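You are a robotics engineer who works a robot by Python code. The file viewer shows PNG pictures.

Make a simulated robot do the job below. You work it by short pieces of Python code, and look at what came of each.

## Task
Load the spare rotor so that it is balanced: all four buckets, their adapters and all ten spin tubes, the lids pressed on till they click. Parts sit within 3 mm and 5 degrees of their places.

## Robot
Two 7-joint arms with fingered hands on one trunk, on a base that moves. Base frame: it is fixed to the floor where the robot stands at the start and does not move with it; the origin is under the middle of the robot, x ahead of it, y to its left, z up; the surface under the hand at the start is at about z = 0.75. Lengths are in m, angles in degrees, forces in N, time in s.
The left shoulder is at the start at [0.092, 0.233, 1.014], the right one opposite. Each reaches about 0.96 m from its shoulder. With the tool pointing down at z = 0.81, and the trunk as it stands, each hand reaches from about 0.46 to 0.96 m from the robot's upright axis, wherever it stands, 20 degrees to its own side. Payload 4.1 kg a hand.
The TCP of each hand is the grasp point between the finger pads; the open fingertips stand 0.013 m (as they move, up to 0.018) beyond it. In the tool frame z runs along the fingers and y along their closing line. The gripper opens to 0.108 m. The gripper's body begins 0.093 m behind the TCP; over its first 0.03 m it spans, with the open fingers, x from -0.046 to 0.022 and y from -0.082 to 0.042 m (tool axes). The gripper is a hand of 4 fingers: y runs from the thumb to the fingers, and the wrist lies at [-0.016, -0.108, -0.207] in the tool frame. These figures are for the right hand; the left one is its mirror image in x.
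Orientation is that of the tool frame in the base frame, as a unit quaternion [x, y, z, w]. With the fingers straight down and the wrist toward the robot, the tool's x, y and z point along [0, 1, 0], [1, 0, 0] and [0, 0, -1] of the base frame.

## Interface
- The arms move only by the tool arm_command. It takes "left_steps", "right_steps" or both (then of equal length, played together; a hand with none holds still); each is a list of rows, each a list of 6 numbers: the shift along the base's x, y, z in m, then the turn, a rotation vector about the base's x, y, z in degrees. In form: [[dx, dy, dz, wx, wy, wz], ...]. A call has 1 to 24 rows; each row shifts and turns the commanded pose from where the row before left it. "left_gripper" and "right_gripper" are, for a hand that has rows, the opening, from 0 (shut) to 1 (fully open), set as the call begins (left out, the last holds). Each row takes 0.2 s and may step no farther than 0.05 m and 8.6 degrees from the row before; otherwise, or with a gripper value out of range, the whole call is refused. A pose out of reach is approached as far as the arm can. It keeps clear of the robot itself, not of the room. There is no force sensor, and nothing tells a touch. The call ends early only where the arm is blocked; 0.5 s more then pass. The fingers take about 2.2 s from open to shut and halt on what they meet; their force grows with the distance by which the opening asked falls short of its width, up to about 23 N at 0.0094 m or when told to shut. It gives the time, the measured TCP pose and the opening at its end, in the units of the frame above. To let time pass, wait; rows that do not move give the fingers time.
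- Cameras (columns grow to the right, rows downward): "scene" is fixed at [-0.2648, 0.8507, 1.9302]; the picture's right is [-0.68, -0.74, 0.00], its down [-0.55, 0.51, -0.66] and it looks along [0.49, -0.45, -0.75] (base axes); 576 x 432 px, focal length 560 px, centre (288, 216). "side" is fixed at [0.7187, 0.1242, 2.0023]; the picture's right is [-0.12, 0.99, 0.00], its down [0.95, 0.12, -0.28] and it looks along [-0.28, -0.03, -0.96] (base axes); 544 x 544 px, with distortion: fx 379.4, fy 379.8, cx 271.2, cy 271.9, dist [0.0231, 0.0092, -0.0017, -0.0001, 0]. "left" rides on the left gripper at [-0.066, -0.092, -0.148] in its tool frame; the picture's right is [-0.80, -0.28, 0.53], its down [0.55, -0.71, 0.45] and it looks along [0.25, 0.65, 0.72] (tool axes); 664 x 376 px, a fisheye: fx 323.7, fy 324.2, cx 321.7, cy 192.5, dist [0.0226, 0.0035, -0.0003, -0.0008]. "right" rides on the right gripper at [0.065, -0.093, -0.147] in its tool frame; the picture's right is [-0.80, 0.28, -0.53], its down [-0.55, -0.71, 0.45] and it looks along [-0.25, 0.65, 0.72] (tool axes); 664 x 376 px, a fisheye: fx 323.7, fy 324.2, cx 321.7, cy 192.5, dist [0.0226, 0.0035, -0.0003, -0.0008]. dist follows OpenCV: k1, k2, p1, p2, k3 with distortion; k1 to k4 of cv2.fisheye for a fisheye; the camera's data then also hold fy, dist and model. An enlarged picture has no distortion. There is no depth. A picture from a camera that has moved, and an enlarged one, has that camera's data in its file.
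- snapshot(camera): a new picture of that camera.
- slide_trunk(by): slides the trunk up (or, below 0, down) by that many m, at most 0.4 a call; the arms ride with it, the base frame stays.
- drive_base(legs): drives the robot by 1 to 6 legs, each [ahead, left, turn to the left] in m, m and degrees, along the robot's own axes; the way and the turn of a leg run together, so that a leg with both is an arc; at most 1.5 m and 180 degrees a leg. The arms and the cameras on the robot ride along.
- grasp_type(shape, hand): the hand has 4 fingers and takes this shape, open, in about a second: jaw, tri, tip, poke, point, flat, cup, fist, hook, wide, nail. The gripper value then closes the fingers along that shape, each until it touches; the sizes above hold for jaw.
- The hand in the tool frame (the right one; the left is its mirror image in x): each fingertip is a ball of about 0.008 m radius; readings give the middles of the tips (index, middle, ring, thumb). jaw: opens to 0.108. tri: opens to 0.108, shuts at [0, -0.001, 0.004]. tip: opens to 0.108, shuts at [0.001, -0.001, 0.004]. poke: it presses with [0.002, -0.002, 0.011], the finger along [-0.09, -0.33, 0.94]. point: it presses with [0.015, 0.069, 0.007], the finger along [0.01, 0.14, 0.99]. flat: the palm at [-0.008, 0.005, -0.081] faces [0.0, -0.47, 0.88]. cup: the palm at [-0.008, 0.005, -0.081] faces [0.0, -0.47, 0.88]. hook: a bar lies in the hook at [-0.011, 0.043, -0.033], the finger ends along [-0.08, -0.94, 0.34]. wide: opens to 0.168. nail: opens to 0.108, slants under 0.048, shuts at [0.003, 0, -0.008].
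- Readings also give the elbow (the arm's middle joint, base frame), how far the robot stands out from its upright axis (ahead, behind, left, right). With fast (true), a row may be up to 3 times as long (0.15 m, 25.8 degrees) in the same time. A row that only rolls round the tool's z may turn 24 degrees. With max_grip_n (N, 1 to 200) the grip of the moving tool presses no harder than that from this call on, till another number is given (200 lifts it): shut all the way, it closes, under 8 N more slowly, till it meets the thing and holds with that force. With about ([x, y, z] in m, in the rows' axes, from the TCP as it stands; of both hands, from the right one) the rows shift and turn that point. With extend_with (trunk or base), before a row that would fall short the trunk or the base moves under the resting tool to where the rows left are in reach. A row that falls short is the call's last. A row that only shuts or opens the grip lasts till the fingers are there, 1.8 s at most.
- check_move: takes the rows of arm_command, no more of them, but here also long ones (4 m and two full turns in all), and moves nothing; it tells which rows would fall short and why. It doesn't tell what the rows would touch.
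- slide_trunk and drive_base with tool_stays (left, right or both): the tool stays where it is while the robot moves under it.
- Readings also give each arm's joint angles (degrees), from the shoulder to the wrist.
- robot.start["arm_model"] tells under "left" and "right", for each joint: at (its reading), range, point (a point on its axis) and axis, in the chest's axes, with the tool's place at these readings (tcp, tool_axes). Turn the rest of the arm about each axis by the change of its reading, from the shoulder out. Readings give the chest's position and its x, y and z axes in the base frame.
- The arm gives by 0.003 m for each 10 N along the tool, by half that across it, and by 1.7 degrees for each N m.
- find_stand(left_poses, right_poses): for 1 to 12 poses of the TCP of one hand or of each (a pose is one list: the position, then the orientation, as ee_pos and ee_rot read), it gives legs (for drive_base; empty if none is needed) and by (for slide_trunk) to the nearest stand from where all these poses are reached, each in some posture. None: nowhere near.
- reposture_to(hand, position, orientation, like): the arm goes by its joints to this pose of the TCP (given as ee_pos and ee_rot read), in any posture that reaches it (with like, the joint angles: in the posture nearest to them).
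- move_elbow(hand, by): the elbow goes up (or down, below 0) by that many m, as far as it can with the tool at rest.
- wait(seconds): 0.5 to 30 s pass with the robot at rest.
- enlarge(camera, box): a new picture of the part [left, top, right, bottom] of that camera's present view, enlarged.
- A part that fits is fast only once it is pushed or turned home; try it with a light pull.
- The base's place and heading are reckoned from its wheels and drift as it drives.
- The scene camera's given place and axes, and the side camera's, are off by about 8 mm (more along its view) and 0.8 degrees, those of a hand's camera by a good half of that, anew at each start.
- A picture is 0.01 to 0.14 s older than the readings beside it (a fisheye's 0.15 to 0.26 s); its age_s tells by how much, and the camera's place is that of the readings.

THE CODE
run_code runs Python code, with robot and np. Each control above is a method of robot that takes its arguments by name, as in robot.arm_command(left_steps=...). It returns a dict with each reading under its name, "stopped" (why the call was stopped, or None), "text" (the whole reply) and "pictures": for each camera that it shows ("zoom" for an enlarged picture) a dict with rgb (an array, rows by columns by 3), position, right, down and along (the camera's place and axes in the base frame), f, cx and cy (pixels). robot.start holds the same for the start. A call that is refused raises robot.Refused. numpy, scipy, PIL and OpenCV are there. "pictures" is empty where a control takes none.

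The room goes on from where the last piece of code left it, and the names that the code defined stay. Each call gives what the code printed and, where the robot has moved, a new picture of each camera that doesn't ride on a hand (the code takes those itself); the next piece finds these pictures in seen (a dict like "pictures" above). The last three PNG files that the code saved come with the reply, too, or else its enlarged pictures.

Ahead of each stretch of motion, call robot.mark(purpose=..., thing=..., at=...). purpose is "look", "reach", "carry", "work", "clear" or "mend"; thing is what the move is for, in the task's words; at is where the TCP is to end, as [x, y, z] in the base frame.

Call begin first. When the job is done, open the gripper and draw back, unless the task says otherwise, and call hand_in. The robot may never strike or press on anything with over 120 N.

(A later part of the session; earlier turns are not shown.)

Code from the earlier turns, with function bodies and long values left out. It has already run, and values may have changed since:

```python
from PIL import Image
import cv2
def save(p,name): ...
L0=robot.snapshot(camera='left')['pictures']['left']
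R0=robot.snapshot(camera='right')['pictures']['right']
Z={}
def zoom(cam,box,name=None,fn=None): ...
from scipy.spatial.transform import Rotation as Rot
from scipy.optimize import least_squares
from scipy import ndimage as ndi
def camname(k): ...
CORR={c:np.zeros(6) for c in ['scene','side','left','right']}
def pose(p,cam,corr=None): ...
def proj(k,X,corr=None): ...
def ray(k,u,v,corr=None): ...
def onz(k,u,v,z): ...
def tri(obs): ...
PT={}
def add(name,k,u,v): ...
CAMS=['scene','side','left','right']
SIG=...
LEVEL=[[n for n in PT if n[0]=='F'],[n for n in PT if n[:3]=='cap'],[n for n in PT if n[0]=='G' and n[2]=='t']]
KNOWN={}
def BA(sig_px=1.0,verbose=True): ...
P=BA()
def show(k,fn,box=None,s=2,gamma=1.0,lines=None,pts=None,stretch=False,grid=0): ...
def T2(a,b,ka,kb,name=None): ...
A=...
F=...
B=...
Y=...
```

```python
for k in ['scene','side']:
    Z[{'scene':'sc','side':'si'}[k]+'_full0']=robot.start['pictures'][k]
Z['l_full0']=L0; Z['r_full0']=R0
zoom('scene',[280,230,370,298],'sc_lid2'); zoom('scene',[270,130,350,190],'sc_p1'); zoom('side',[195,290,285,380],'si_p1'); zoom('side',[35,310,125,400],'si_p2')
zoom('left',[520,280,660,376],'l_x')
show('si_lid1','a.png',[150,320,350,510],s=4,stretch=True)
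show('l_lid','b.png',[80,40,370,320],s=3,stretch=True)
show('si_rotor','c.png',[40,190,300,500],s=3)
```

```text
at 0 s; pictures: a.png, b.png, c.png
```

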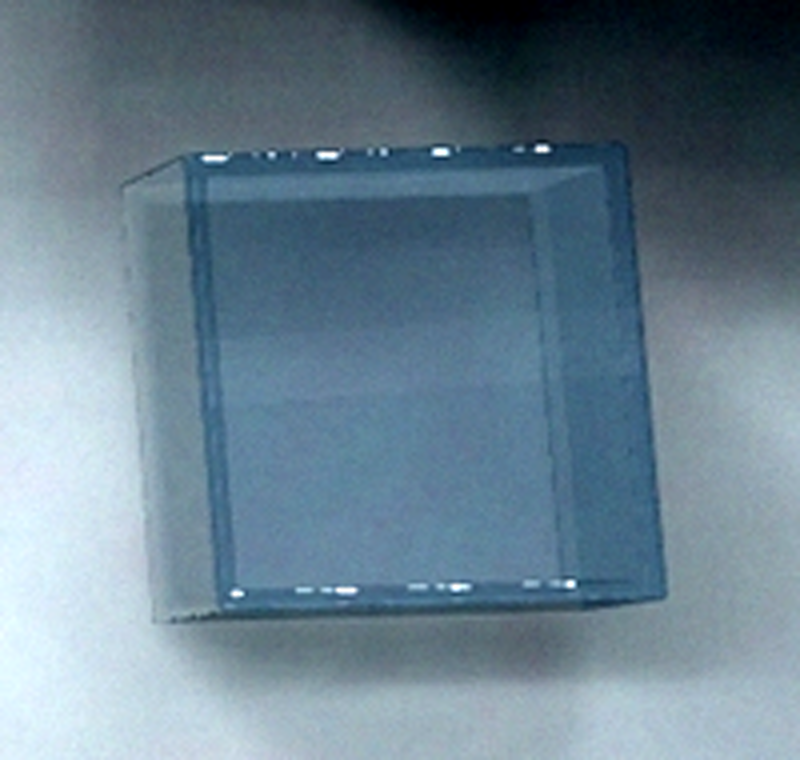

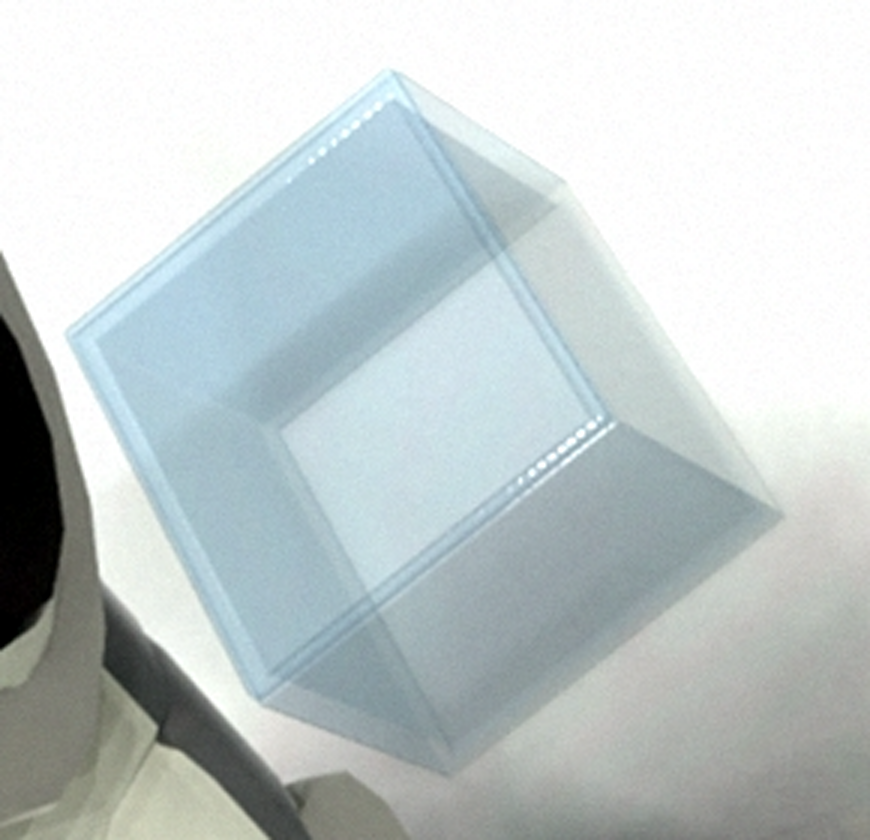

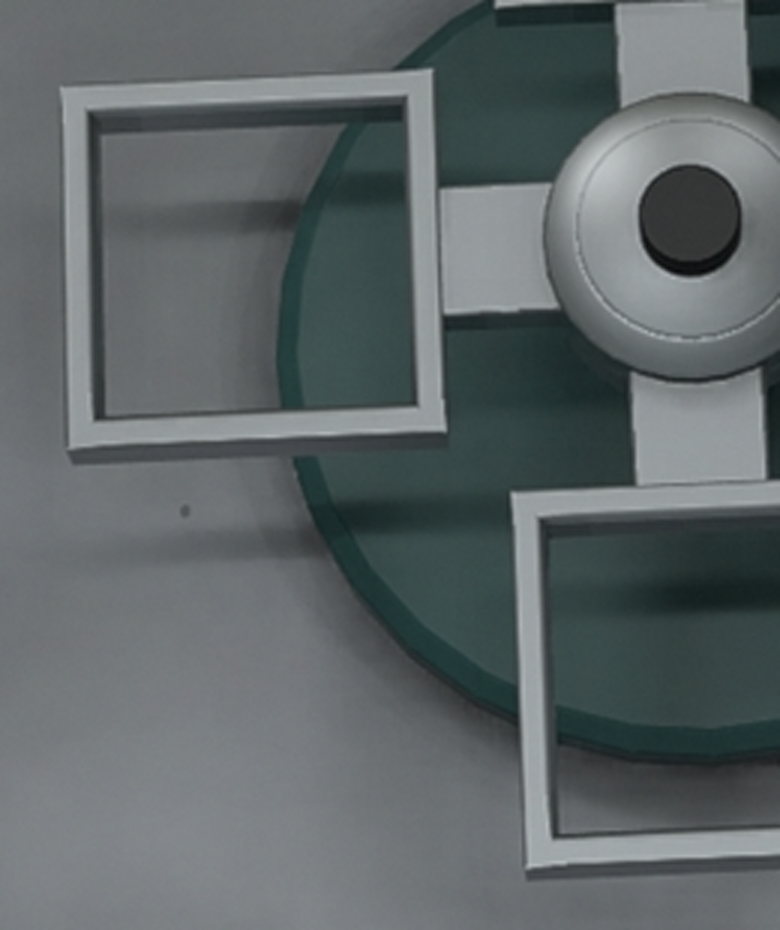

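```python
def Rz(a): return Rot.from_euler('z',a,degrees=True).as_matrix()
SQ=np.array([[1,1],[-1,1],[-1,-1],[1,-1]])/2
NRM=np.array([[0,1,0],[-1,0,0],[0,-1,0],[1,0,0]],float)   # face between corner i and i+1
def sq(w,z): return np.c_[SQ*w,[z]*4]
def box_edges(w,z0,z1,Cl,top=True,bottom=True,vert=True,allb=False):
    t,b=sq(w,z1),sq(w,z0); E=[]
    vis=[NRM[i]@(Cl-t[i])>0.02*np.linalg.norm(Cl-t[i]) for i in range(4)]
    for i in range(4):
        j=(i+1)%4
        if top: E.append((t[i],t[j]))
        if bottom and (vis[i] or allb): E.append((b[i],b[j]))
        if vert and (vis[i] or vis[i-1]): E.append((t[i],b[i]))
    return E
def circ(c,r,n=16,a0=0,a1=360):
    a=np.radians(np.linspace(a0,a1,n+1)); q=np.c_[c[0]+r*np.cos(a),c[1]+r*np.sin(a),[c[2]]*(n+1)]
    return list(zip(q[:-1],q[1:]))
DIM=dict(bw=.0518,bh=.075,fw=.0597,fz=.0612,ft=.003,aw=.0455,ah=.083,hp=.0215,hr=.0088,yr=.0145,lw=.058,lh=.055,Fo=.0653,Fi=.0555,Fr=.0766,cr=.0105,ch=.011,tr=.008,tl=.10,pr=.0162,ph=.011,ptr=.0135,pl=.11)
# models: origin at the middle of the top face
def m_bucket(D,Cl):
    z0=-D['bh']; fz=z0+D['fz']
    E=box_edges(D['bw'],0,0,Cl,bottom=False,vert=False)
    t=sq(D['fw'],fz); u=sq(D['fw'],fz-D['ft'])
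    for i in range(4):
        if NRM[i]@(Cl-t[i])>0: E.append((u[i],u[(i+1)%4]))
        elif NRM[i]@(Cl-t[i])>-0.12*(Cl[2]-fz): E.append((t[i],t[(i+1)%4]))
    E+=box_edges(D['bw'],z0,fz-.02,Cl,top=False)
    return E
def m_green(D,Cl):
    E=box_edges(D['aw'],-D['ah'],0,Cl)
    for s in SQ: E+=circ([*(s*D['hp']),0],D['hr'],12)
    return E
def m_yellow(D,Cl): return box_edges(D['aw'],-D['ah'],0,Cl)+circ([0,0,0],D['yr'])
def m_lid(D,Cl): return box_edges(D['lw'],-D['lh'],0,Cl)
def m_rotor(D,Cl):
    E=[]
    for n in NRM:
        t=sq(D['Fo'],0)+n*D['Fr']
        for i in range(4): E.append((t[i],t[(i+1)%4]))
    return E
def cyl_edges(r,z0,z1,Cl,top=True,bot=True,n=16):
    a=np.degrees(np.arctan2(Cl[1],Cl[0])); E=[]
    if top: E+=circ([0,0,z1],r,n)
    if bot: E+=circ([0,0,z0],r,n//2,a-80,a+80)
    h=np.degrees(np.arccos(min(0.99,r/max(np.hypot(Cl[0],Cl[1]),1e-6))))
    for s in(-h,h):
        d=np.array([np.cos(np.radians(a+s)),np.sin(np.radians(a+s))])*r
        E.append((np.r_[d,z1],np.r_[d,z0]))
    return E
def m_cap(D,Cl): return cyl_edges(D['cr'],-D['ch'],0,Cl)
def m_red(D,Cl): return m_cap(D,Cl)+cyl_edges(D['tr'],-D['tl']+.01,-.03,Cl,False,False)
def m_redrack(D,Cl): return m_cap(D,Cl)+cyl_edges(D['tr'],-.065,-.03,Cl,False,False)
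def m_purple(D,Cl): return cyl_edges(D['pr'],-D['ph'],0,Cl)+cyl_edges(D['ptr'],-D['pl']+.01,-.03,Cl,False,False)
def img(k):
    p=Z[k]
    if 'g' not in p:
        p['g']=ndi.gaussian_filter(255*(np.asarray(p['rgb']).astype(np.float32)/255)**0.7,(0.7,0.7,0))
    return p['g']
def search(k,q,n,w):
    g=img(k); t=np.arange(-w-1,w+1.01,0.5); tn=np.c_[-n[:,1],n[:,0]]
    prof=0
    for o in(-1.5,0,1.5):
        xy=(q+o*tn)[:,None,:]+t[None,:,None]*n[:,None,:]-0.5
        prof=prof+np.stack([ndi.map_coordinates(g[...,c],[xy[...,1],xy[...,0]],order=1,mode='nearest') for c in range(3)],-1)/3
    G=np.linalg.norm(prof[:,2:]-prof[:,:-2],axis=-1); t=t[1:-1]
    pk=np.zeros_like(G); m=(G[:,1:-1]>=G[:,:-2])&(G[:,1:-1]>=G[:,2:]); pk[:,1:-1]=G[:,1:-1]*m
    i=np.argmax(pk*np.exp(-0.5*(t/(0.7*w))**2),1).clip(1,len(t)-2); a=np.arange(len(i))
    y0,y1,y2=G[a,i-1],G[a,i],G[a,i+1]; d=np.clip(0.5*(y0-y2)/np.minimum(y0-2*y1+y2,-1e-6),-1,1)
    return t[i]+0.5*d, pk[a,i]
def samples(k,model,D,p,R,Cl,cnt=None):
    E=np.array(model(D,Cl))@R.T+p
    if cnt is None:
        L=np.linalg.norm(proj(k,E[:,0])-proj(k,E[:,1]),axis=1); cnt=np.clip((L/5).round().astype(int),1,25)
    ii=np.repeat(np.arange(len(E)),cnt); s=np.concatenate([0.06+0.88*(np.arange(c)+.5)/c for c in cnt])
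    return E[ii,0]+(E[ii,1]-E[ii,0])*s[:,None],E[ii,1]-E[ii,0],cnt
MASK={}
def fit(model,p,R,keys,free='xyzc',dims=(),ws=(6,4,2.5,2),minG=2.0,zprior=None,verbose=True,keep=False,tiltsig=None,ret=False):
    D=dict(DIM); p=np.array(p,float); R=Rz(R) if np.isscalar(R) else np.array(R)
    ix=['xyzabc'.index(c) for c in free]
    for w in ws:
        obs=[]
        for k in keys:
            Cl=R.T@(pose(Z[k],camname(k))[0]-p)
            X,dX,cnt=samples(k,model,D,p,R,Cl)
            q=proj(k,X); tg=proj(k,X+dX*1e-3)-q; tg/=np.linalg.norm(tg,axis=1)[:,None]+1e-12; n=np.c_[tg[:,1],-tg[:,0]]
            t,G=search(k,q,n,w); h,wd=Z[k]['rgb'].shape[:2]
            ok=(G>minG)&(q[:,0]>3)&(q[:,1]>3)&(q[:,0]<wd-3)&(q[:,1]<h-3)
            if k in MASK: ok&=MASK[k](q,X)
            obs.append((k,Cl,cnt,q+t[:,None]*n,n,ok,X))
        def un(x):
            d=np.zeros(6); d[ix]=x[:len(ix)]; D2=dict(D)
            for j,nm in enumerate(dims): D2[nm]=D[nm]+x[len(ix)+j]
            return p+d[:3],Rot.from_rotvec(d[3:]*20).as_matrix()@R,D2
        def f(x):
            p2,R2,D2=un(x); r=[]
            for k,Cl,cnt,e,n,ok,_ in obs:
                try: X,_,_=samples(k,model,D2,p2,R2,Cl,cnt)
                except Exception: X=_
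                r.append((((proj(k,X)-e)*n).sum(1))[ok])
            r.append(x/0.02)
            if zprior: r.append([(p2[2]-zprior[0])/zprior[1]])
            return np.concatenate(r)
        s=least_squares(f,np.zeros(len(ix)+len(dims)),loss='cauchy',f_scale=max(0.5,w/4),x_scale=1e-3,diff_step=None)
        p,R,D=un(s.x)
    r=s.fun; e=Rot.from_matrix(R).as_euler('xyz',degrees=True)
    if verbose: print(model.__name__,p,e.round(2),{d:round(float(D[d])*1000,2) for d in dims},'n',len(r),'inl %.2f'%(np.abs(r)<1).mean())
    if keep: DIM.update(D)
    if ret: return p,R,obs
    return p,R
def over(k,fn,items,s=2,gamma=0.7,pad=25,stretch=False,crop=True):
    L=[]
    for model,p,R in items:
        Cl=R.T@(pose(Z[k],camname(k))[0]-p); L+=list(np.array(model(DIM,Cl))@R.T+p)
    q=proj(k,np.concatenate(L)); box=[*(q.min(0)-pad),*(q.max(0)+pad)] if crop else None
    return show(k,fn,box,s,gamma,L,stretch=stretch)
def yawof(R): return float(np.degrees(np.arctan2(R[1,0],R[0,0])))
def fromc(cs):
    cs=np.array(cs); d=cs[1]-cs[0]; return cs.mean(0),float((np.degrees(np.arctan2(d[1],d[0]))+45)%90-45)
P=BA(verbose=False)
O={}
for nm in ['BA','BB','BC']:
    O[nm]=fit(m_bucket,*fromc([P[nm+'t%d'%i] for i in range(4)]),['sc_buck','si_buck'],dims=('bw','bh','fw','fz'),ws=(4,3,2,2))
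O['G1']=fit(m_green,*fromc([P['G1t%d'%i] for i in range(4)]),['sc_tubes','si_tubes','r_tubes'],dims=('aw','ah','hp','hr'),keep=True)
O['G2']=fit(m_green,*fromc([P['G2t%d'%i] for i in range(4)]),['sc_tubes','si_tubes','r_tubes'],dims=('aw','ah','hp','hr'))
O['Y1']=fit(m_yellow,*fromc([P['Y1t%d'%i] for i in range(4)]),['sc_yel','si_yel'],dims=('aw','ah','yr'))
O['rot']=fit(m_rotor,[.4073,.0736,.8358],9.7,['sc_rotor','si_rotor'],dims=('Fo','Fr'),ws=(3,2,2))
fit(m_redrack,P['cap0'],0,['sc_tubes2','si_tubes','r_tubes'],free='xyz',dims=('cr','ch','tr'),ws=(3,2,2))
over('sc_buck','a.png',[(m_bucket,*O[n]) for n in ['BA','BB','BC']],gamma=.5)
over('si_tubes','b.png',[(m_green,*O[n]) for n in ['G1','G2']])
```

```text
m_bucket [0.4669 0.6145 0.8281] [ 0.   0.  36.9] {'bw': 51.97, 'bh': 76.4, 'fw': 59.2, 'fz': 60.69} n 387 inl 0.93
m_bucket [0.6001 0.5665 0.828 ] [  0.     0.   -10.76] {'bw': 52.53, 'bh': 75.14, 'fw': 59.12, 'fz': 60.0} n 361 inl 0.85
m_bucket [0.5966 0.6649 0.828 ] [  0.     0.   -16.16] {'bw': 52.58, 'bh': 75.14, 'fw': 59.52, 'fz': 60.37} n 392 inl 0.86
m_green [ 0.6898 -0.1042  0.8364] [0.  0.  8.4] {'aw': 45.76, 'ah': 83.77, 'hp': 22.34, 'hr': 8.78} n 597 inl 0.94
m_green [ 0.6816 -0.276   0.8359] [  0.    0.  -32.9] {'aw': 45.87, 'ah': 83.18, 'hp': 22.38, 'hr': 8.75} n 534 inl 0.92
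m_yellow [ 0.439  -0.2253  0.8434] [0.   0.   5.58] {'aw': 45.72, 'ah': 83.21, 'yr': 15.21} n 395 inl 0.98
m_rotor [0.4077 0.0728 0.8346] [0.   0.   9.57] {'Fo': 65.03, 'Fr': 76.49} n 780 inl 0.86
m_redrack [ 0.5739 -0.1056  0.8629] [0. 0. 0.] {'cr': 10.14, 'ch': 11.58, 'tr': 7.92} n 178 inl 0.81
at 0 s; pictures: a.png, b.png
```

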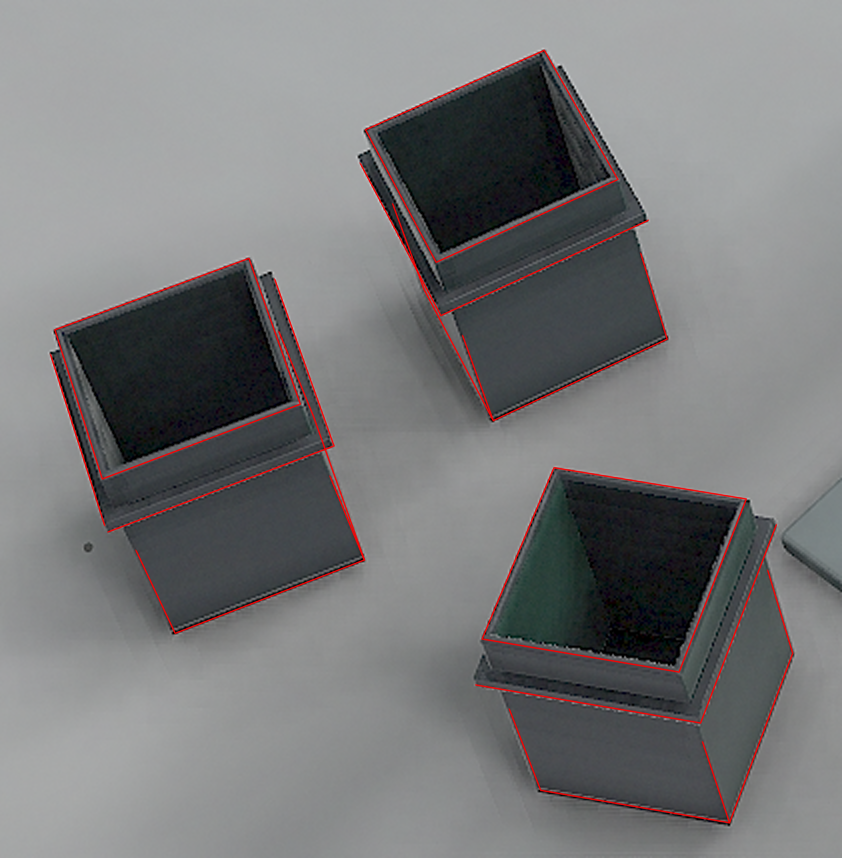

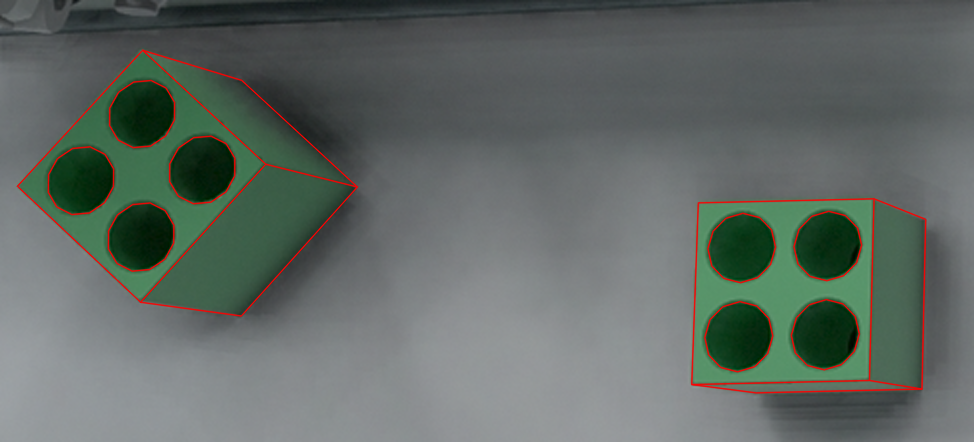

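```python
DIM.update(bw=.052,bh=.0755,fw=.0593,fz=.0605,cr=.01015,ch=.0115,tr=.0079,yr=.0152,Fo=.065,Fr=.0765,aw=.0457,ah=.0832)
cs=[tri([('si_lid1',*a),('l_lid',*b)])[0] for a,b in [((196.5,358.5),(285,181)),((307,356),(167,274)),((317,469),(101,150)),((205,473),(210,63))]]
print(np.array(cs))
O['L1']=fit(m_lid,*fromc(cs),['si_lid1','l_lid'],dims=('lw','lh'),minG=1,keep=True)
zt=O['L1'][0][2]
cs=[onz('sc_lids',*q,zt) for q in [(228,30),(346,57),(305,172),(184,145)]]
O['L3']=fit(m_lid,*fromc(cs),['sc_lids','si_lid3'],minG=1,dims=('lw','lh'))
cs=[onz('sc_lids',*q,zt) for q in [(103,286),(224,222),(280,334),(158,400)]]
O['L4']=fit(m_lid,*fromc(cs),['sc_lids'],minG=1,free='xyc')
cs=[onz('l_rotor',*q,zt+.006) for q in [(196,311),(288,367),(287,471),(187,397)]]
print(np.array(cs))
O['L2']=fit(m_lid,*fromc(cs),['l_rotor','si_lid2'],minG=1)
cs=[onz('l_lid',*q,.834) for q in [(348,332),(421,512)]]; print(cs)
cs=[onz('si_lid1',*q,.834) for q in [(313,146),(299,246)]]; print(cs)
over('l_rotor','a.png',[(m_lid,*O['L2'])],s=3)
over('si_lid2','b.png',[(m_lid,*O['L2'])],s=4,stretch=True)
show('sc_p1','c.png',s=1.5)
```

```text
[[0.6034 0.3119 0.8076]
 [0.5948 0.3699 0.8073]
 [0.6526 0.3781 0.8106]
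 [0.6617 0.3208 0.8084]]
m_lid [0.6281 0.3458 0.8096] [0.   0.   8.86] {'lw': 58.96, 'lh': 55.23} n 290 inl 0.82
m_lid [0.2836 0.6118 0.8056] [ 0.    0.   33.38] {'lw': 59.04, 'lh': 56.02} n 327 inl 0.92
m_lid [0.2241 0.6966 0.8096] [  0.     0.   -12.21] {} n 138 inl 0.93
[[0.3351 0.2578 0.8156]
 [0.2961 0.2157 0.8156]
 [0.2539 0.2532 0.8156]
 [0.2929 0.2967 0.8156]]
m_lid [0.295  0.2557 0.8159] [  0.     0.   -41.85] {} n 236 inl 0.84
[array([0.5372, 0.3048, 0.834 ]), array([0.483, 0.306, 0.834])]
[array([0.4869, 0.3607, 0.834 ]), array([0.5411, 0.3566, 0.834 ])]
at 0 s; pictures: a.png, b.png, c.png
```

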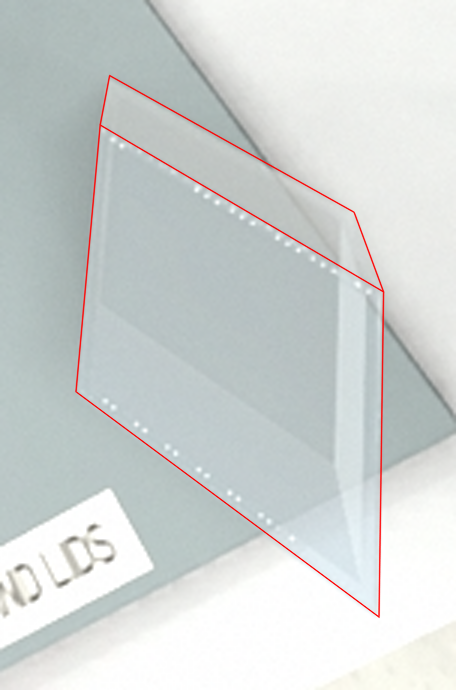

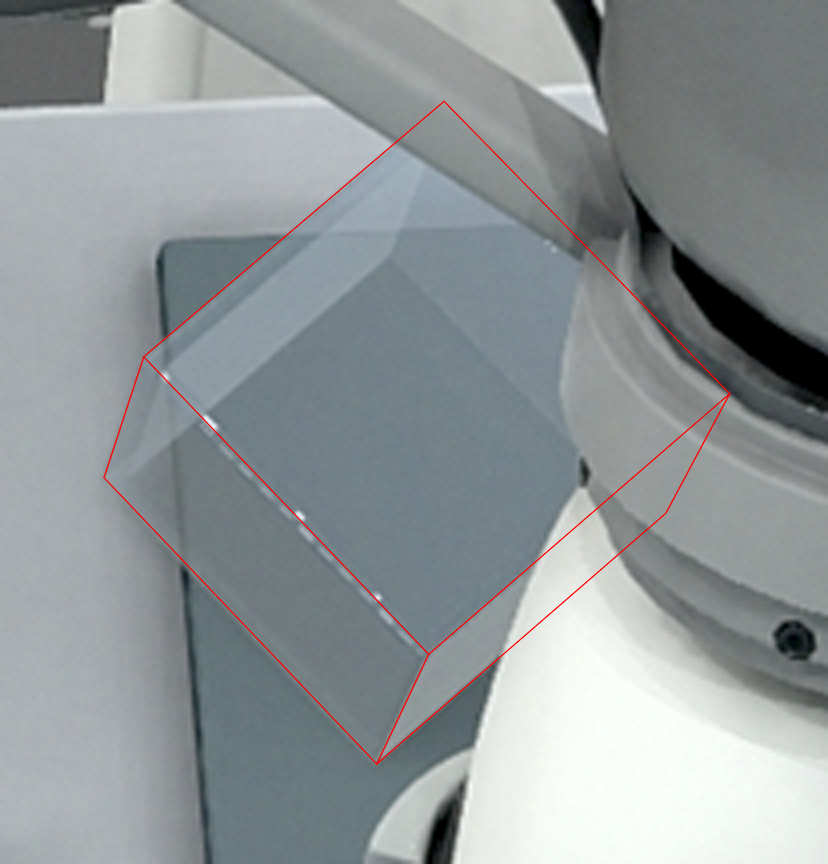

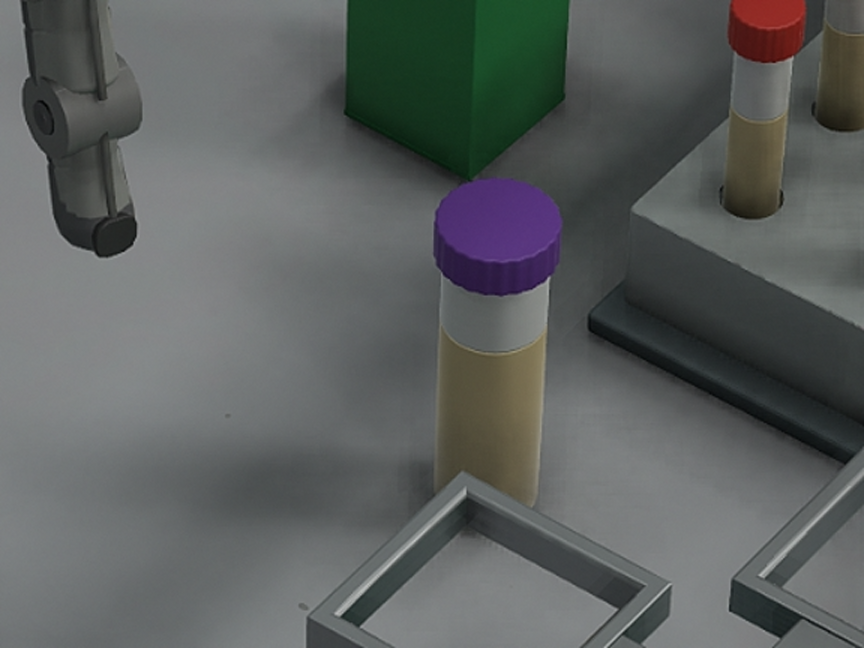

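```python
O['BD']=fit(m_bucket,[.512,.332,.835],-2,['si_lid1','l_lid'])
x=tri([('sc_p1',332,145),('si_full0',239.5,327)])[0]; print(x)
O['P1']=fit(m_purple,x,0,['sc_p1','si_p1'],free='xyz',dims=('pr','ph','ptr'),keep=True)
x=onz('si_full0',70,355,O['P1'][0][2]); print(x)
O['P2']=fit(m_purple,x,0,['sc_p2','si_p2'],free='xyz',ws=(10,6,3,2))
cs=[onz('sc_yel',*q,.8434) for q in [(461,95),(509,166),(408,185),(358,116)]]
O['Y2']=fit(m_yellow,*fromc(cs),['sc_yel','si_yel'])
for i in range(8): O['R%d'%i]=fit(m_redrack,P['cap%d'%i],0,['sc_tubes2','si_tubes','r_tubes'],free='xyz',ws=(3,2,2))
print('hub',tri([('sc_rotor',281,197),('si_rotor',270,261)]))
print('table edge',onz('si_rotor',0,70,.753),onz('si_rotor',544,55,.753))
# own arm model
AM=robot.start['arm_model']
def fk(h,q,full=False):
    m=AM[h]; R=np.eye(3); t=np.zeros(3); pts=[]; ax=[]
    for i in range(7):
        a=np.array(m['axis'][i]); a=a/np.linalg.norm(a); p=np.array(m['point'][i])
        pts.append(R@p+t); ax.append(R@a)
        Ri=Rot.from_rotvec(a*np.radians(q[i]-m['at'][i])).as_matrix()
        t=R@(p-Ri@p)+t; R=R@Ri
    T=R@np.array(m['tcp'])+t; RT=R@np.array(m['tool_axes']).T
    return (T,RT,np.array(pts),np.array(ax)) if full else (T,RT)
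R0m=np.array([[0,1,0],[1,0,0],[0,0,-1.]]).T
def RT(yaw): return Rz(yaw)@R0m
def ik(h,p,R,q0=None,it=120):
    m=AM[h]; rg=np.array(m['range']); q=np.array(m['at'] if q0 is None else q0,float); mid=rg.mean(1); half=(rg[:,1]-rg[:,0])/2
    for _ in range(it):
        T,Rt,pts,ax=fk(h,q,True)
        e=np.r_[p-T,0.3*Rot.from_matrix(R@Rt.T).as_rotvec()]
        J=np.vstack([np.cross(ax,T-pts).T,0.3*ax.T])
        Jp=J.T@np.linalg.inv(J@J.T+1e-4*np.eye(6))
        mar=np.minimum(q-rg[:,0],rg[:,1]-q); g=-np.sign(q-mid)*np.exp(-mar/10)*0.15
        dq=Jp@e+(np.eye(7)-Jp@J)@g*(_<it-8)
        dq*=min(1,0.25/np.abs(dq).max()); q=np.clip(q+np.degrees(dq),rg[:,0],rg[:,1])
    T,Rt=fk(h,q); err=np.linalg.norm(np.r_[p-T,0.3*Rot.from_matrix(R@Rt.T).as_rotvec()])
    return q,err,np.minimum(q-rg[:,0],rg[:,1]-q).min()
def margin(h,p,yaw,st):
    bx,by,ba,tz=st
    pl=Rz(-ba)@(np.array(p)-[bx,by,0])-[0.0037+0.005,0,0.9928+tz]
    q,e,m=ik(h,pl,RT(yaw-ba),it=50)
    return m if e<.002 else -e*1000
import time; t=time.time()
rc=O['rot'][0]; ry=yawof(O['rot'][1])
SL={n:rc+Rz(ry)@np.array(d)*.0765 for n,d in {'px':[1,0,0],'mx':[-1,0,0],'py':[0,1,0],'my':[0,-1,0]}.items()}
for st in [(-.15,0,0,0),(-.2,0,0,0.1)]:
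  print(st)
  for h in ['left','right']:
    for n,s in SL.items(): print(h,n,[round(margin(h,s+[0,0,.06],y,st)) for y in ([-125,-80,-35,10,55] if h=='left' else [-35,10,55,100,145])])
print(time.time()-t)
```

```text
m_bucket [0.5125 0.332  0.8399] [ 0.    0.   -4.48] {} n 337 inl 0.72
[0.5692 0.0015 0.8549]
m_purple [0.5679 0.0011 0.8549] [0. 0. 0.] {'pr': 16.69, 'ph': 11.6, 'ptr': 14.09} n 202 inl 0.90
[ 0.7129 -0.4819  0.8549]
m_purple [ 0.7099 -0.4804  0.8543] [0. 0. 0.] {} n 196 inl 0.84
m_yellow [ 0.3789 -0.3242  0.8431] [  0.     0.   -26.45] {} n 356 inl 0.89
m_redrack [ 0.5739 -0.1056  0.8628] [0. 0. 0.] {} n 175 inl 0.81
m_redrack [ 0.5816 -0.1507  0.8628] [0. 0. 0.] {} n 172 inl 0.91
m_redrack [ 0.5893 -0.1958  0.8627] [0. 0. 0.] {} n 172 inl 0.91
m_redrack [ 0.5969 -0.241   0.8625] [0. 0. 0.] {} n 168 inl 0.93
m_redrack [ 0.5249 -0.1138  0.8627] [0. 0. 0.] {} n 174 inl 0.84
m_redrack [ 0.5325 -0.159   0.8626] [0. 0. 0.] {} n 168 inl 0.84
m_redrack [ 0.5402 -0.2042  0.8624] [0. 0. 0.] {} n 173 inl 0.91
m_redrack [ 0.5478 -0.2493  0.8624] [0. 0. 0.] {} n 175 inl 0.91
hub (array([0.4077, 0.0731, 0.8509]), [np.float64(0.2), np.float64(0.2)])
table edge [ 0.2872 -0.0998  0.753 ] [0.2403 0.2093 0.753 ]
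(-0.15, 0, 0, 0)
left px [-509, -229, 16, 25, 20]
left mx [-314, -93, 20, 20, 22]
left py [-412, -187, 20, 24, 21]
left my [-402, -141, 33, 24, 21]
right px [20, 29, 1, -321, -637]
right mx [23, 26, 26, -170, -403]
right py [21, 27, 19, -223, -549]
right my [22, 27, 6, -263, -530]
(-0.2, 0, 0, 0.1)
left px [-653, -300, 11, 30, 19]
left mx [-407, -159, 26, 24, 23]
left py [-504, -255, 16, 27, 21]
left my [-508, -206, 27, 26, 20]
right px [20, 37, -40, -434, -657]
right mx [23, 27, 19, -242, -505]
right py [20, 31, 13, -299, -631]
right my [21, 33, -3, -341, -706]
1.739795207977295
at 0 s; pictures: none, as the robot has not moved
```

```python
def ik2(h,p,R,q0=None,wm=0.0005):
    m=AM[h]; rg=np.array(m['range']); q0=np.array(m['at'] if q0 is None else q0,float)
    def f(q):
        T,Rt=fk(h,q); mar=np.minimum(q-rg[:,0],rg[:,1]-q)
        return np.r_[p-T,0.3*Rot.from_matrix(R@Rt.T).as_rotvec(),wm*np.exp(-mar/15)*10,(q-q0)*1e-5]
    s=least_squares(f,np.clip(q0,rg[:,0]+1,rg[:,1]-1),bounds=(rg[:,0],rg[:,1]),max_nfev=40,x_scale=10)
    q=s.x; return q,np.linalg.norm(s.fun[:6]),np.minimum(q-rg[:,0],rg[:,1]-q).min()
st=(-.15,0,0,0.1)
for y in [-120,-80,-60,-35,10,55,80]:
    pl=SL['px']+[0,0,.06]-[st[0]+.009,0,.9928+st[3]]
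    q,e,m=ik2('left',pl,RT(y)); print(y,q.round(),round(e,4),round(m),fk('left',q,True)[2][3].round(2))
for y in [-80,-50,-25,25,50,80]:
    r=robot.check_move(left_steps=[[0,0,-.15,0,0,y]]); print(y,r['text'])
```

```text
-120 [ 120.   26. -145.   70. -161.  -66. -117.] 0.0002 2 [0.43 0.22 0.21]
-80 [ 117.   50. -131.  106.  -90.    4. -172.] 0.113 0 [0.39 0.37 0.21]
-60 [  90.   58.  -90.  100.  -90.   38. -172.] 0.0466 0 [0.4  0.45 0.09]
-35 [  91.   58.  -88.   99.  -99.   44. -148.] 0.0 24 [0.4  0.45 0.1 ]
10 [  93.   49.  -84.  102. -117.   77.  -91.] 0.0 38 [0.43 0.39 0.1 ]
55 [ 110.   34. -108.   87.  -94.   84.  -53.] 0.0 31 [0.44 0.27 0.17]
80 [ 113.   28. -116.   76.  -78.   89.  -40.] 0.0 26 [0.44 0.23 0.17]
-80 left hand would fall short: row 1 (row 1: joint 7 at its end (1 is at the shoulder); short by 0.066 m and 37.0 degrees; another posture of the arm reaches the last pose; with extend_with the robot looks for a place from which the rows are in reach)
left fingertips at the last pose, as now bent (base frame): [[0.509, 0.178, 0.938], [0.528, 0.181, 0.938], [0.545, 0.184, 0.942], [0.503, 0.301, 0.94]]
-50 left hand would fall short: row 1 (row 1: joint 7 at its end (1 is at the shoulder); short by 0.023 m and 8.0 degrees; another posture of the arm reaches the last pose; with extend_with the robot looks for a place from which the rows are in reach)
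left fingertips at the last pose, as now bent (base frame): [[0.539, 0.187, 0.938], [0.555, 0.199, 0.938], [0.568, 0.21, 0.942], [0.473, 0.291, 0.94]]
-25 every row is in reach
left fingertips at the last pose, as now bent (base frame): [[0.559, 0.206, 0.938], [0.568, 0.223, 0.938], [0.575, 0.239, 0.942], [0.455, 0.272, 0.94]]
25 every row is in reach
left fingertips at the last pose, as now bent (base frame): [[0.566, 0.257, 0.938], [0.559, 0.275, 0.938], [0.551, 0.291, 0.942], [0.449, 0.22, 0.94]]
50 every row is in reach
left fingertips at the last pose, as now bent (base frame): [[0.553, 0.281, 0.938], [0.539, 0.294, 0.938], [0.526, 0.305, 0.942], [0.463, 0.198, 0.94]]
80 every row is in reach
left fingertips at the last pose, as now bent (base frame): [[0.527, 0.298, 0.938], [0.508, 0.303, 0.938], [0.49, 0.306, 0.942], [0.49, 0.181, 0.94]]
at 0 s; pictures: scene, side
```

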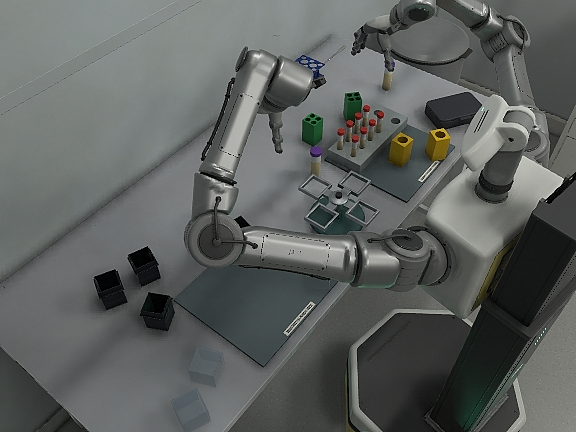

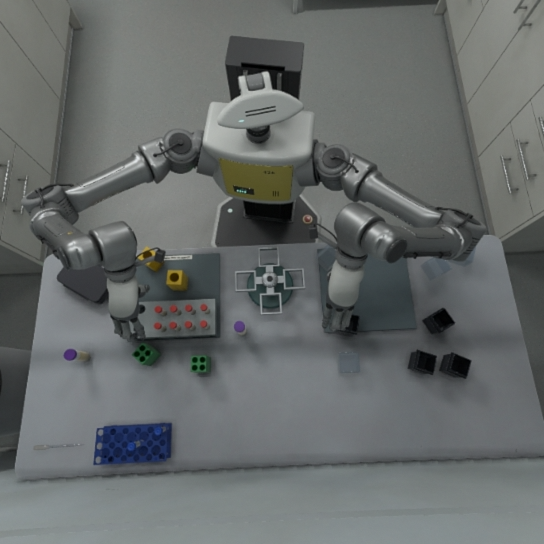

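```python
def quat(R): return [float(x) for x in Rot.from_matrix(R).as_quat()]
O['BD']=(np.array([.5125,.332,.835]),O['BD'][1])
picks={'left':[('BD',-4.5),('BA',36.9),('BB',-10.8),('BB',79.2),('BC',-16.2),('BC',73.8),('L1',8.9),('L2',48.1),('L3',33.4),('L4',77.8),('L4',-12)],
       'right':[('G1',8.4),('G2',-32.9),('Y1',5.6),('Y2',-26.5),('P1',0),('P2',-35),('R3',-10),('R4',0)]}
def marg(h,p,yaw,st):
    bx,by,ba,tz=st
    pl=Rz(-ba)@(np.array(p)-[bx,by,0])-[0.009,0,0.989+tz]
    q,e,m=ik2(h,pl,RT(yaw-ba)); return round(m) if e<.002 else -round(e*1000)
for st in [(-.15,0,0,0),(-.15,0,0,.1),(-.12,0.0,0,.1),(-.19,0,0,.05)]:
    print(st)
    for h in picks:
        print(' ',h,[(n,marg(h,O[n][0]-[0,0,.005],y,st)) for n,y in picks[h]])
        print('   ',[(n,marg(h,s+[0,0,.01],9.6,st),marg(h,s+[0,0,.15],9.6,st)) for n,s in SL.items()])
lp=[[*map(float,O[n][0]-[0,0,.005]),*quat(RT(y))] for n,y in [('BB',79.2),('BC',73.8),('L2',48.1),('L3',33.4),('L4',77.8)]]+[[*map(float,SL[n]+[0,0,z]),*quat(RT(9.6))] for n,z in [('mx',.01),('mx',.12),('my',.01),('my',.12)]]
rp=[[*map(float,O[n][0]-[0,0,.005]),*quat(RT(y))] for n,y in [('G1',8.4),('G2',-32.9),('Y1',5.6),('Y2',-26.5),('P2',-35)]]+[[*map(float,SL[n]+[0,0,z]),*quat(RT(9.6))] for n,z in [('mx',.02),('mx',.15),('py',.02),('py',.15)]]
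r=robot.find_stand(left_poses=lp,right_poses=rp); print(r['text'])
```

```text
(-0.15, 0, 0, 0)
  left [('BD', 25), ('BA', 37), ('BB', -89), ('BB', 33), ('BC', -152), ('BC', 29), ('L1', 29), ('L2', 8), ('L3', 25), ('L4', 24), ('L4', 9)]
    [('px', 37, 35), ('mx', 19, 27), ('py', 23, 31), ('my', 36, 34)]
  right [('G1', 19), ('G2', 41), ('Y1', 30), ('Y2', 19), ('P1', 41), ('P2', 23), ('R3', 42), ('R4', 41)]
    [('px', 40, 38), ('mx', 29, 36), ('py', 38, 37), ('my', 36, 37)]
(-0.15, 0, 0, 0.1)
  left [('BD', 30), ('BA', 43), ('BB', -83), ('BB', 39), ('BC', -144), ('BC', 27), ('L1', 33), ('L2', 10), ('L3', 33), ('L4', 32), ('L4', 19)]
    [('px', 40, 37), ('mx', 18, 20), ('py', 22, 24), ('my', 37, 36)]
  right [('G1', 22), ('G2', 43), ('Y1', 29), ('Y2', 18), ('P1', 43), ('P2', 25), ('R3', 44), ('R4', 42)]
    [('px', 42, 40), ('mx', 28, 30), ('py', 40, 38), ('my', 35, 37)]
(-0.12, 0.0, 0, 0.1)
  left [('BD', 33), ('BA', 47), ('BB', -76), ('BB', 38), ('BC', -137), ('BC', 41), ('L1', 37), ('L2', 5), ('L3', 29), ('L4', 29), ('L4', 19)]
    [('px', 36, 36), ('mx', 14, 16), ('py', 16, 19), ('my', 34, 36)]
  right [('G1', 29), ('G2', 43), ('Y1', 23), ('Y2', 13), ('P1', 42), ('P2', 35), ('R3', 43), ('R4', 41)]
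    [('px', 41, 39), ('mx', 24, 26), ('py', 39, 38), ('my', 30, 32)]
(-0.19, 0, 0, 0.05)
  left [('BD', 24), ('BA', 38), ('BB', -97), ('BB', 25), ('BC', -157), ('BC', -7), ('L1', 24), ('L2', 15), ('L3', 34), ('L4', 33), ('L4', -117)]
    [('px', 40, 37), ('mx', 24, 29), ('py', 29, 34), ('my', 37, 36)]
  right [('G1', 8), ('G2', 37), ('Y1', 37), ('Y2', 26), ('P1', 45), ('P2', -13), ('R3', 41), ('R4', 44)]
    [('px', 44, 39), ('mx', 34, 37), ('py', 40, 38), ('my', 41, 39)]
legs: []
by: -0.2
at 0 s; pictures: scene, side
```

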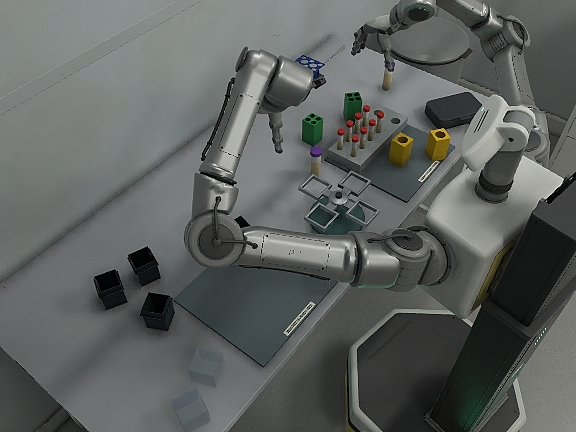

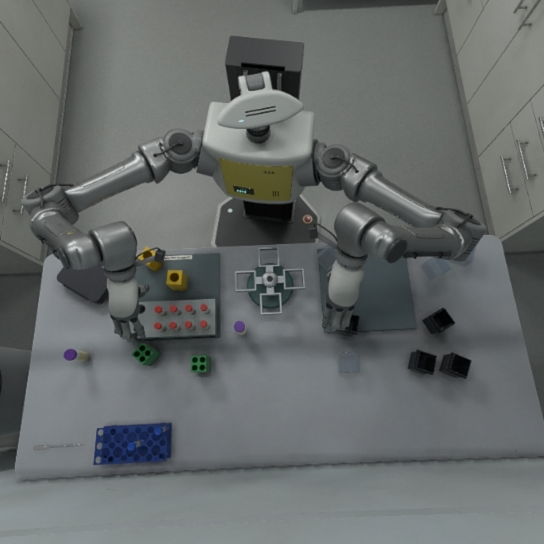

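```python
robot.mark(purpose='reach',thing='bucket',at=[0.5125,0.332,0.833])
r=robot.drive_base(legs=[[-0.16,0,0]]); print(r['text'])
r=robot.grasp_type(shape='tri',hand='left'); print(r['text'])
S=r
```

```text
time_s: 2.0
left_ee_pos: [0.3474, 0.2412, 1.091]
left_ee_rot: [0.706, 0.709, -0.001, 0.0]
left_opening: 0.1075
left_shape: jaw
left_fingertips: [[-0.0096, 0.0607, 0.0042], [0.0102, 0.0616, 0.0044], [0.0288, 0.0622, -0.0005], [0.0065, -0.0612, 0.0019]]
left_joint angles: [88.4, 74.5, -34.2, 107.8, -93.3, 106.2, -128.4]
left_elbow: [0.1507, 0.5257, 1.1228]
right_ee_pos: [0.4264, -0.2226, 1.0426]
right_ee_rot: [0.706, 0.708, -0.001, -0.001]
right_opening: 0.1077
right_shape: jaw
right_fingertips: [[0.0095, 0.0609, 0.0035], [-0.0099, 0.0619, 0.0042], [-0.0278, 0.0616, -0.0003], [-0.0073, -0.0611, 0.0013]]
right_joint angles: [83.6, 67.3, -37.1, 101.4, -103.2, 101.0, -132.3]
right_elbow: [0.1948, -0.5064, 1.092]
trunk travel left (down, up): [-0.5, 0.44]
robot x, y, heading: [-0.1579, 0.002, 0.4]
stands out: [0.668, 0.289, 0.607, 0.586]
chest position: [-0.1568, -0.0007, 0.993]
chest axes: [[1.0, 0.0032, -0.0043], [-0.0032, 1.0, -0.0001], [0.0043, 0.0001, 1.0]]
time_s: 2.9
left_ee_pos: [0.3474, 0.2417, 1.0909]
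left_ee_rot: [0.706, 0.709, -0.001, 0.0]
left_opening: 0.1052
left_shape: tri
left_fingertips: [[-0.0097, 0.0604, 0.0042], [0.0102, 0.0616, 0.0044], [0.0275, -0.008, -0.0538], [0.0065, -0.0612, 0.0019]]
left_joint angles: [88.5, 74.5, -34.2, 107.9, -93.3, 106.2, -128.4]
left_elbow: [0.1507, 0.5257, 1.1228]
right_ee_pos: [0.4259, -0.2226, 1.043]
right_ee_rot: [0.706, 0.708, 0.0, 0.0]
right_opening: 0.1077
right_shape: jaw
right_fingertips: [[0.0095, 0.0609, 0.0035], [-0.0099, 0.0619, 0.0042], [-0.0278, 0.0616, -0.0003], [-0.0073, -0.0611, 0.0013]]
right_joint angles: [83.6, 67.4, -37.0, 101.5, -103.1, 101.1, -132.3]
right_elbow: [0.1948, -0.5064, 1.092]
trunk travel left (down, up): [-0.5, 0.44]
robot x, y, heading: [-0.1578, 0.002, 0.4]
stands out: [0.667, 0.289, 0.607, 0.586]
chest position: [-0.1571, -0.0007, 0.9931]
chest axes: [[1.0, 0.0032, -0.0038], [-0.0032, 1.0, -0.0001], [0.0038, 0.0001, 1.0]]
at 3 s; pictures: scene, side
```

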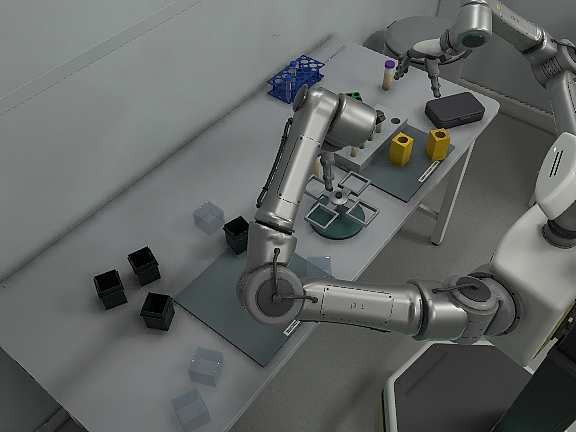

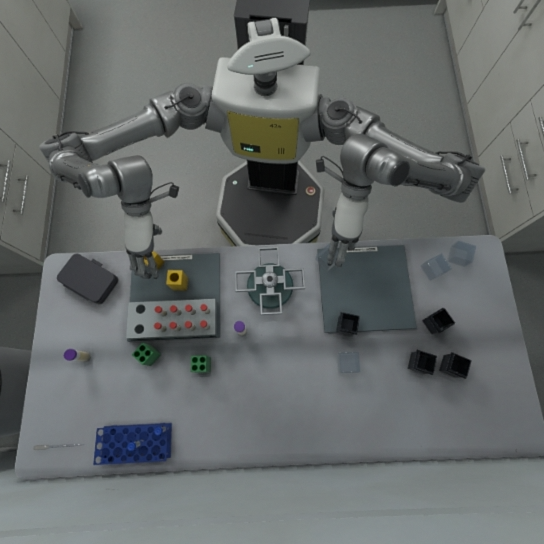

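```python
PRE={'scene':'sc','side':'si','left':'l','right':'r'}
EPOCH=[1]; NPIC=[0]
for k in Z: Z[k]['ep']=0
def snap(cam):
    k=PRE[cam]+'_now'; Z[k]=robot.snapshot(camera=cam)['pictures'][cam]; return k
def look(cam,X,rad=0.05,fresh=True,name=None):
    k=PRE[cam]+'_now'
    if cam in('scene','side'): k=PRE[cam]+'_full0'
    elif fresh: snap(cam)
    X=np.atleast_2d(X); C,R=pose(Z[k],cam)
    pts=np.concatenate([X+rad*(np.cos(a)*R[:,0]+np.sin(a)*R[:,1]) for a in np.linspace(0,2*np.pi,8,endpoint=False)])
    q=proj(k,pts); h,w=Z[k]['rgb'].shape[:2]
    lo=np.maximum(q.min(0),0); hi=np.minimum(q.max(0),[w,h])
    if (hi-lo).min()<12: return None
    NPIC[0]+=1; nm=name or '%s_%d'%(PRE[cam],NPIC[0])
    zoom(cam,[int(lo[0]),int(lo[1]),int(np.ceil(hi[0])),int(np.ceil(hi[1]))],nm); Z[nm]['ep']=EPOCH[0]
    return nm
def tile(ims,fn,H=520):
    ims=[cv2.resize(i,None,fx=H/i.shape[0],fy=H/i.shape[0],interpolation=cv2.INTER_AREA if i.shape[0]>H else cv2.INTER_CUBIC) for i in ims]
    Image.fromarray(np.concatenate(ims,1)).save(fn)
snap('left'); snap('right')
tile([Z['l_now']['rgb'],Z['r_now']['rgb']],'a.png',376)
mid=lambda n:O[n][0]-[0,0,.035]
K={}
K['BD']=[look('scene',mid('BD'),.07),look('side',mid('BD'),.07)]
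K['L1']=[look('scene',mid('L1'),.07),look('side',mid('L1'),.07)]
K['L34']=[look('side',[mid('L3'),mid('L4')],.07)]
K['rot']=[look('left',O['rot'][0],.125)]
K['Lg']=[look('left',[O['G1'][0],O['G2'][0],O['R4'][0],O['R7'][0]],.05)]
K['Rg']=[look('right',[O['G1'][0],O['R4'][0],O['R7'][0]],.05),look('right',mid('Y1'),.08),look('right',O['rot'][0],.125)]
print(K)
tile([Z[k]['rgb'] for k in K['rot']+K['Lg']],'b.png',600); tile([Z[k]['rgb'] for k in K['Rg'] if k],'c.png',600)
```

```text
{'BD': ['sc_1', 'si_2'], 'L1': ['sc_3', 'si_4'], 'L34': ['si_5'], 'rot': ['l_6'], 'Lg': ['l_7'], 'Rg': ['r_8', 'r_9', 'r_10']}
at 3 s; pictures: a.png, b.png, c.png
```

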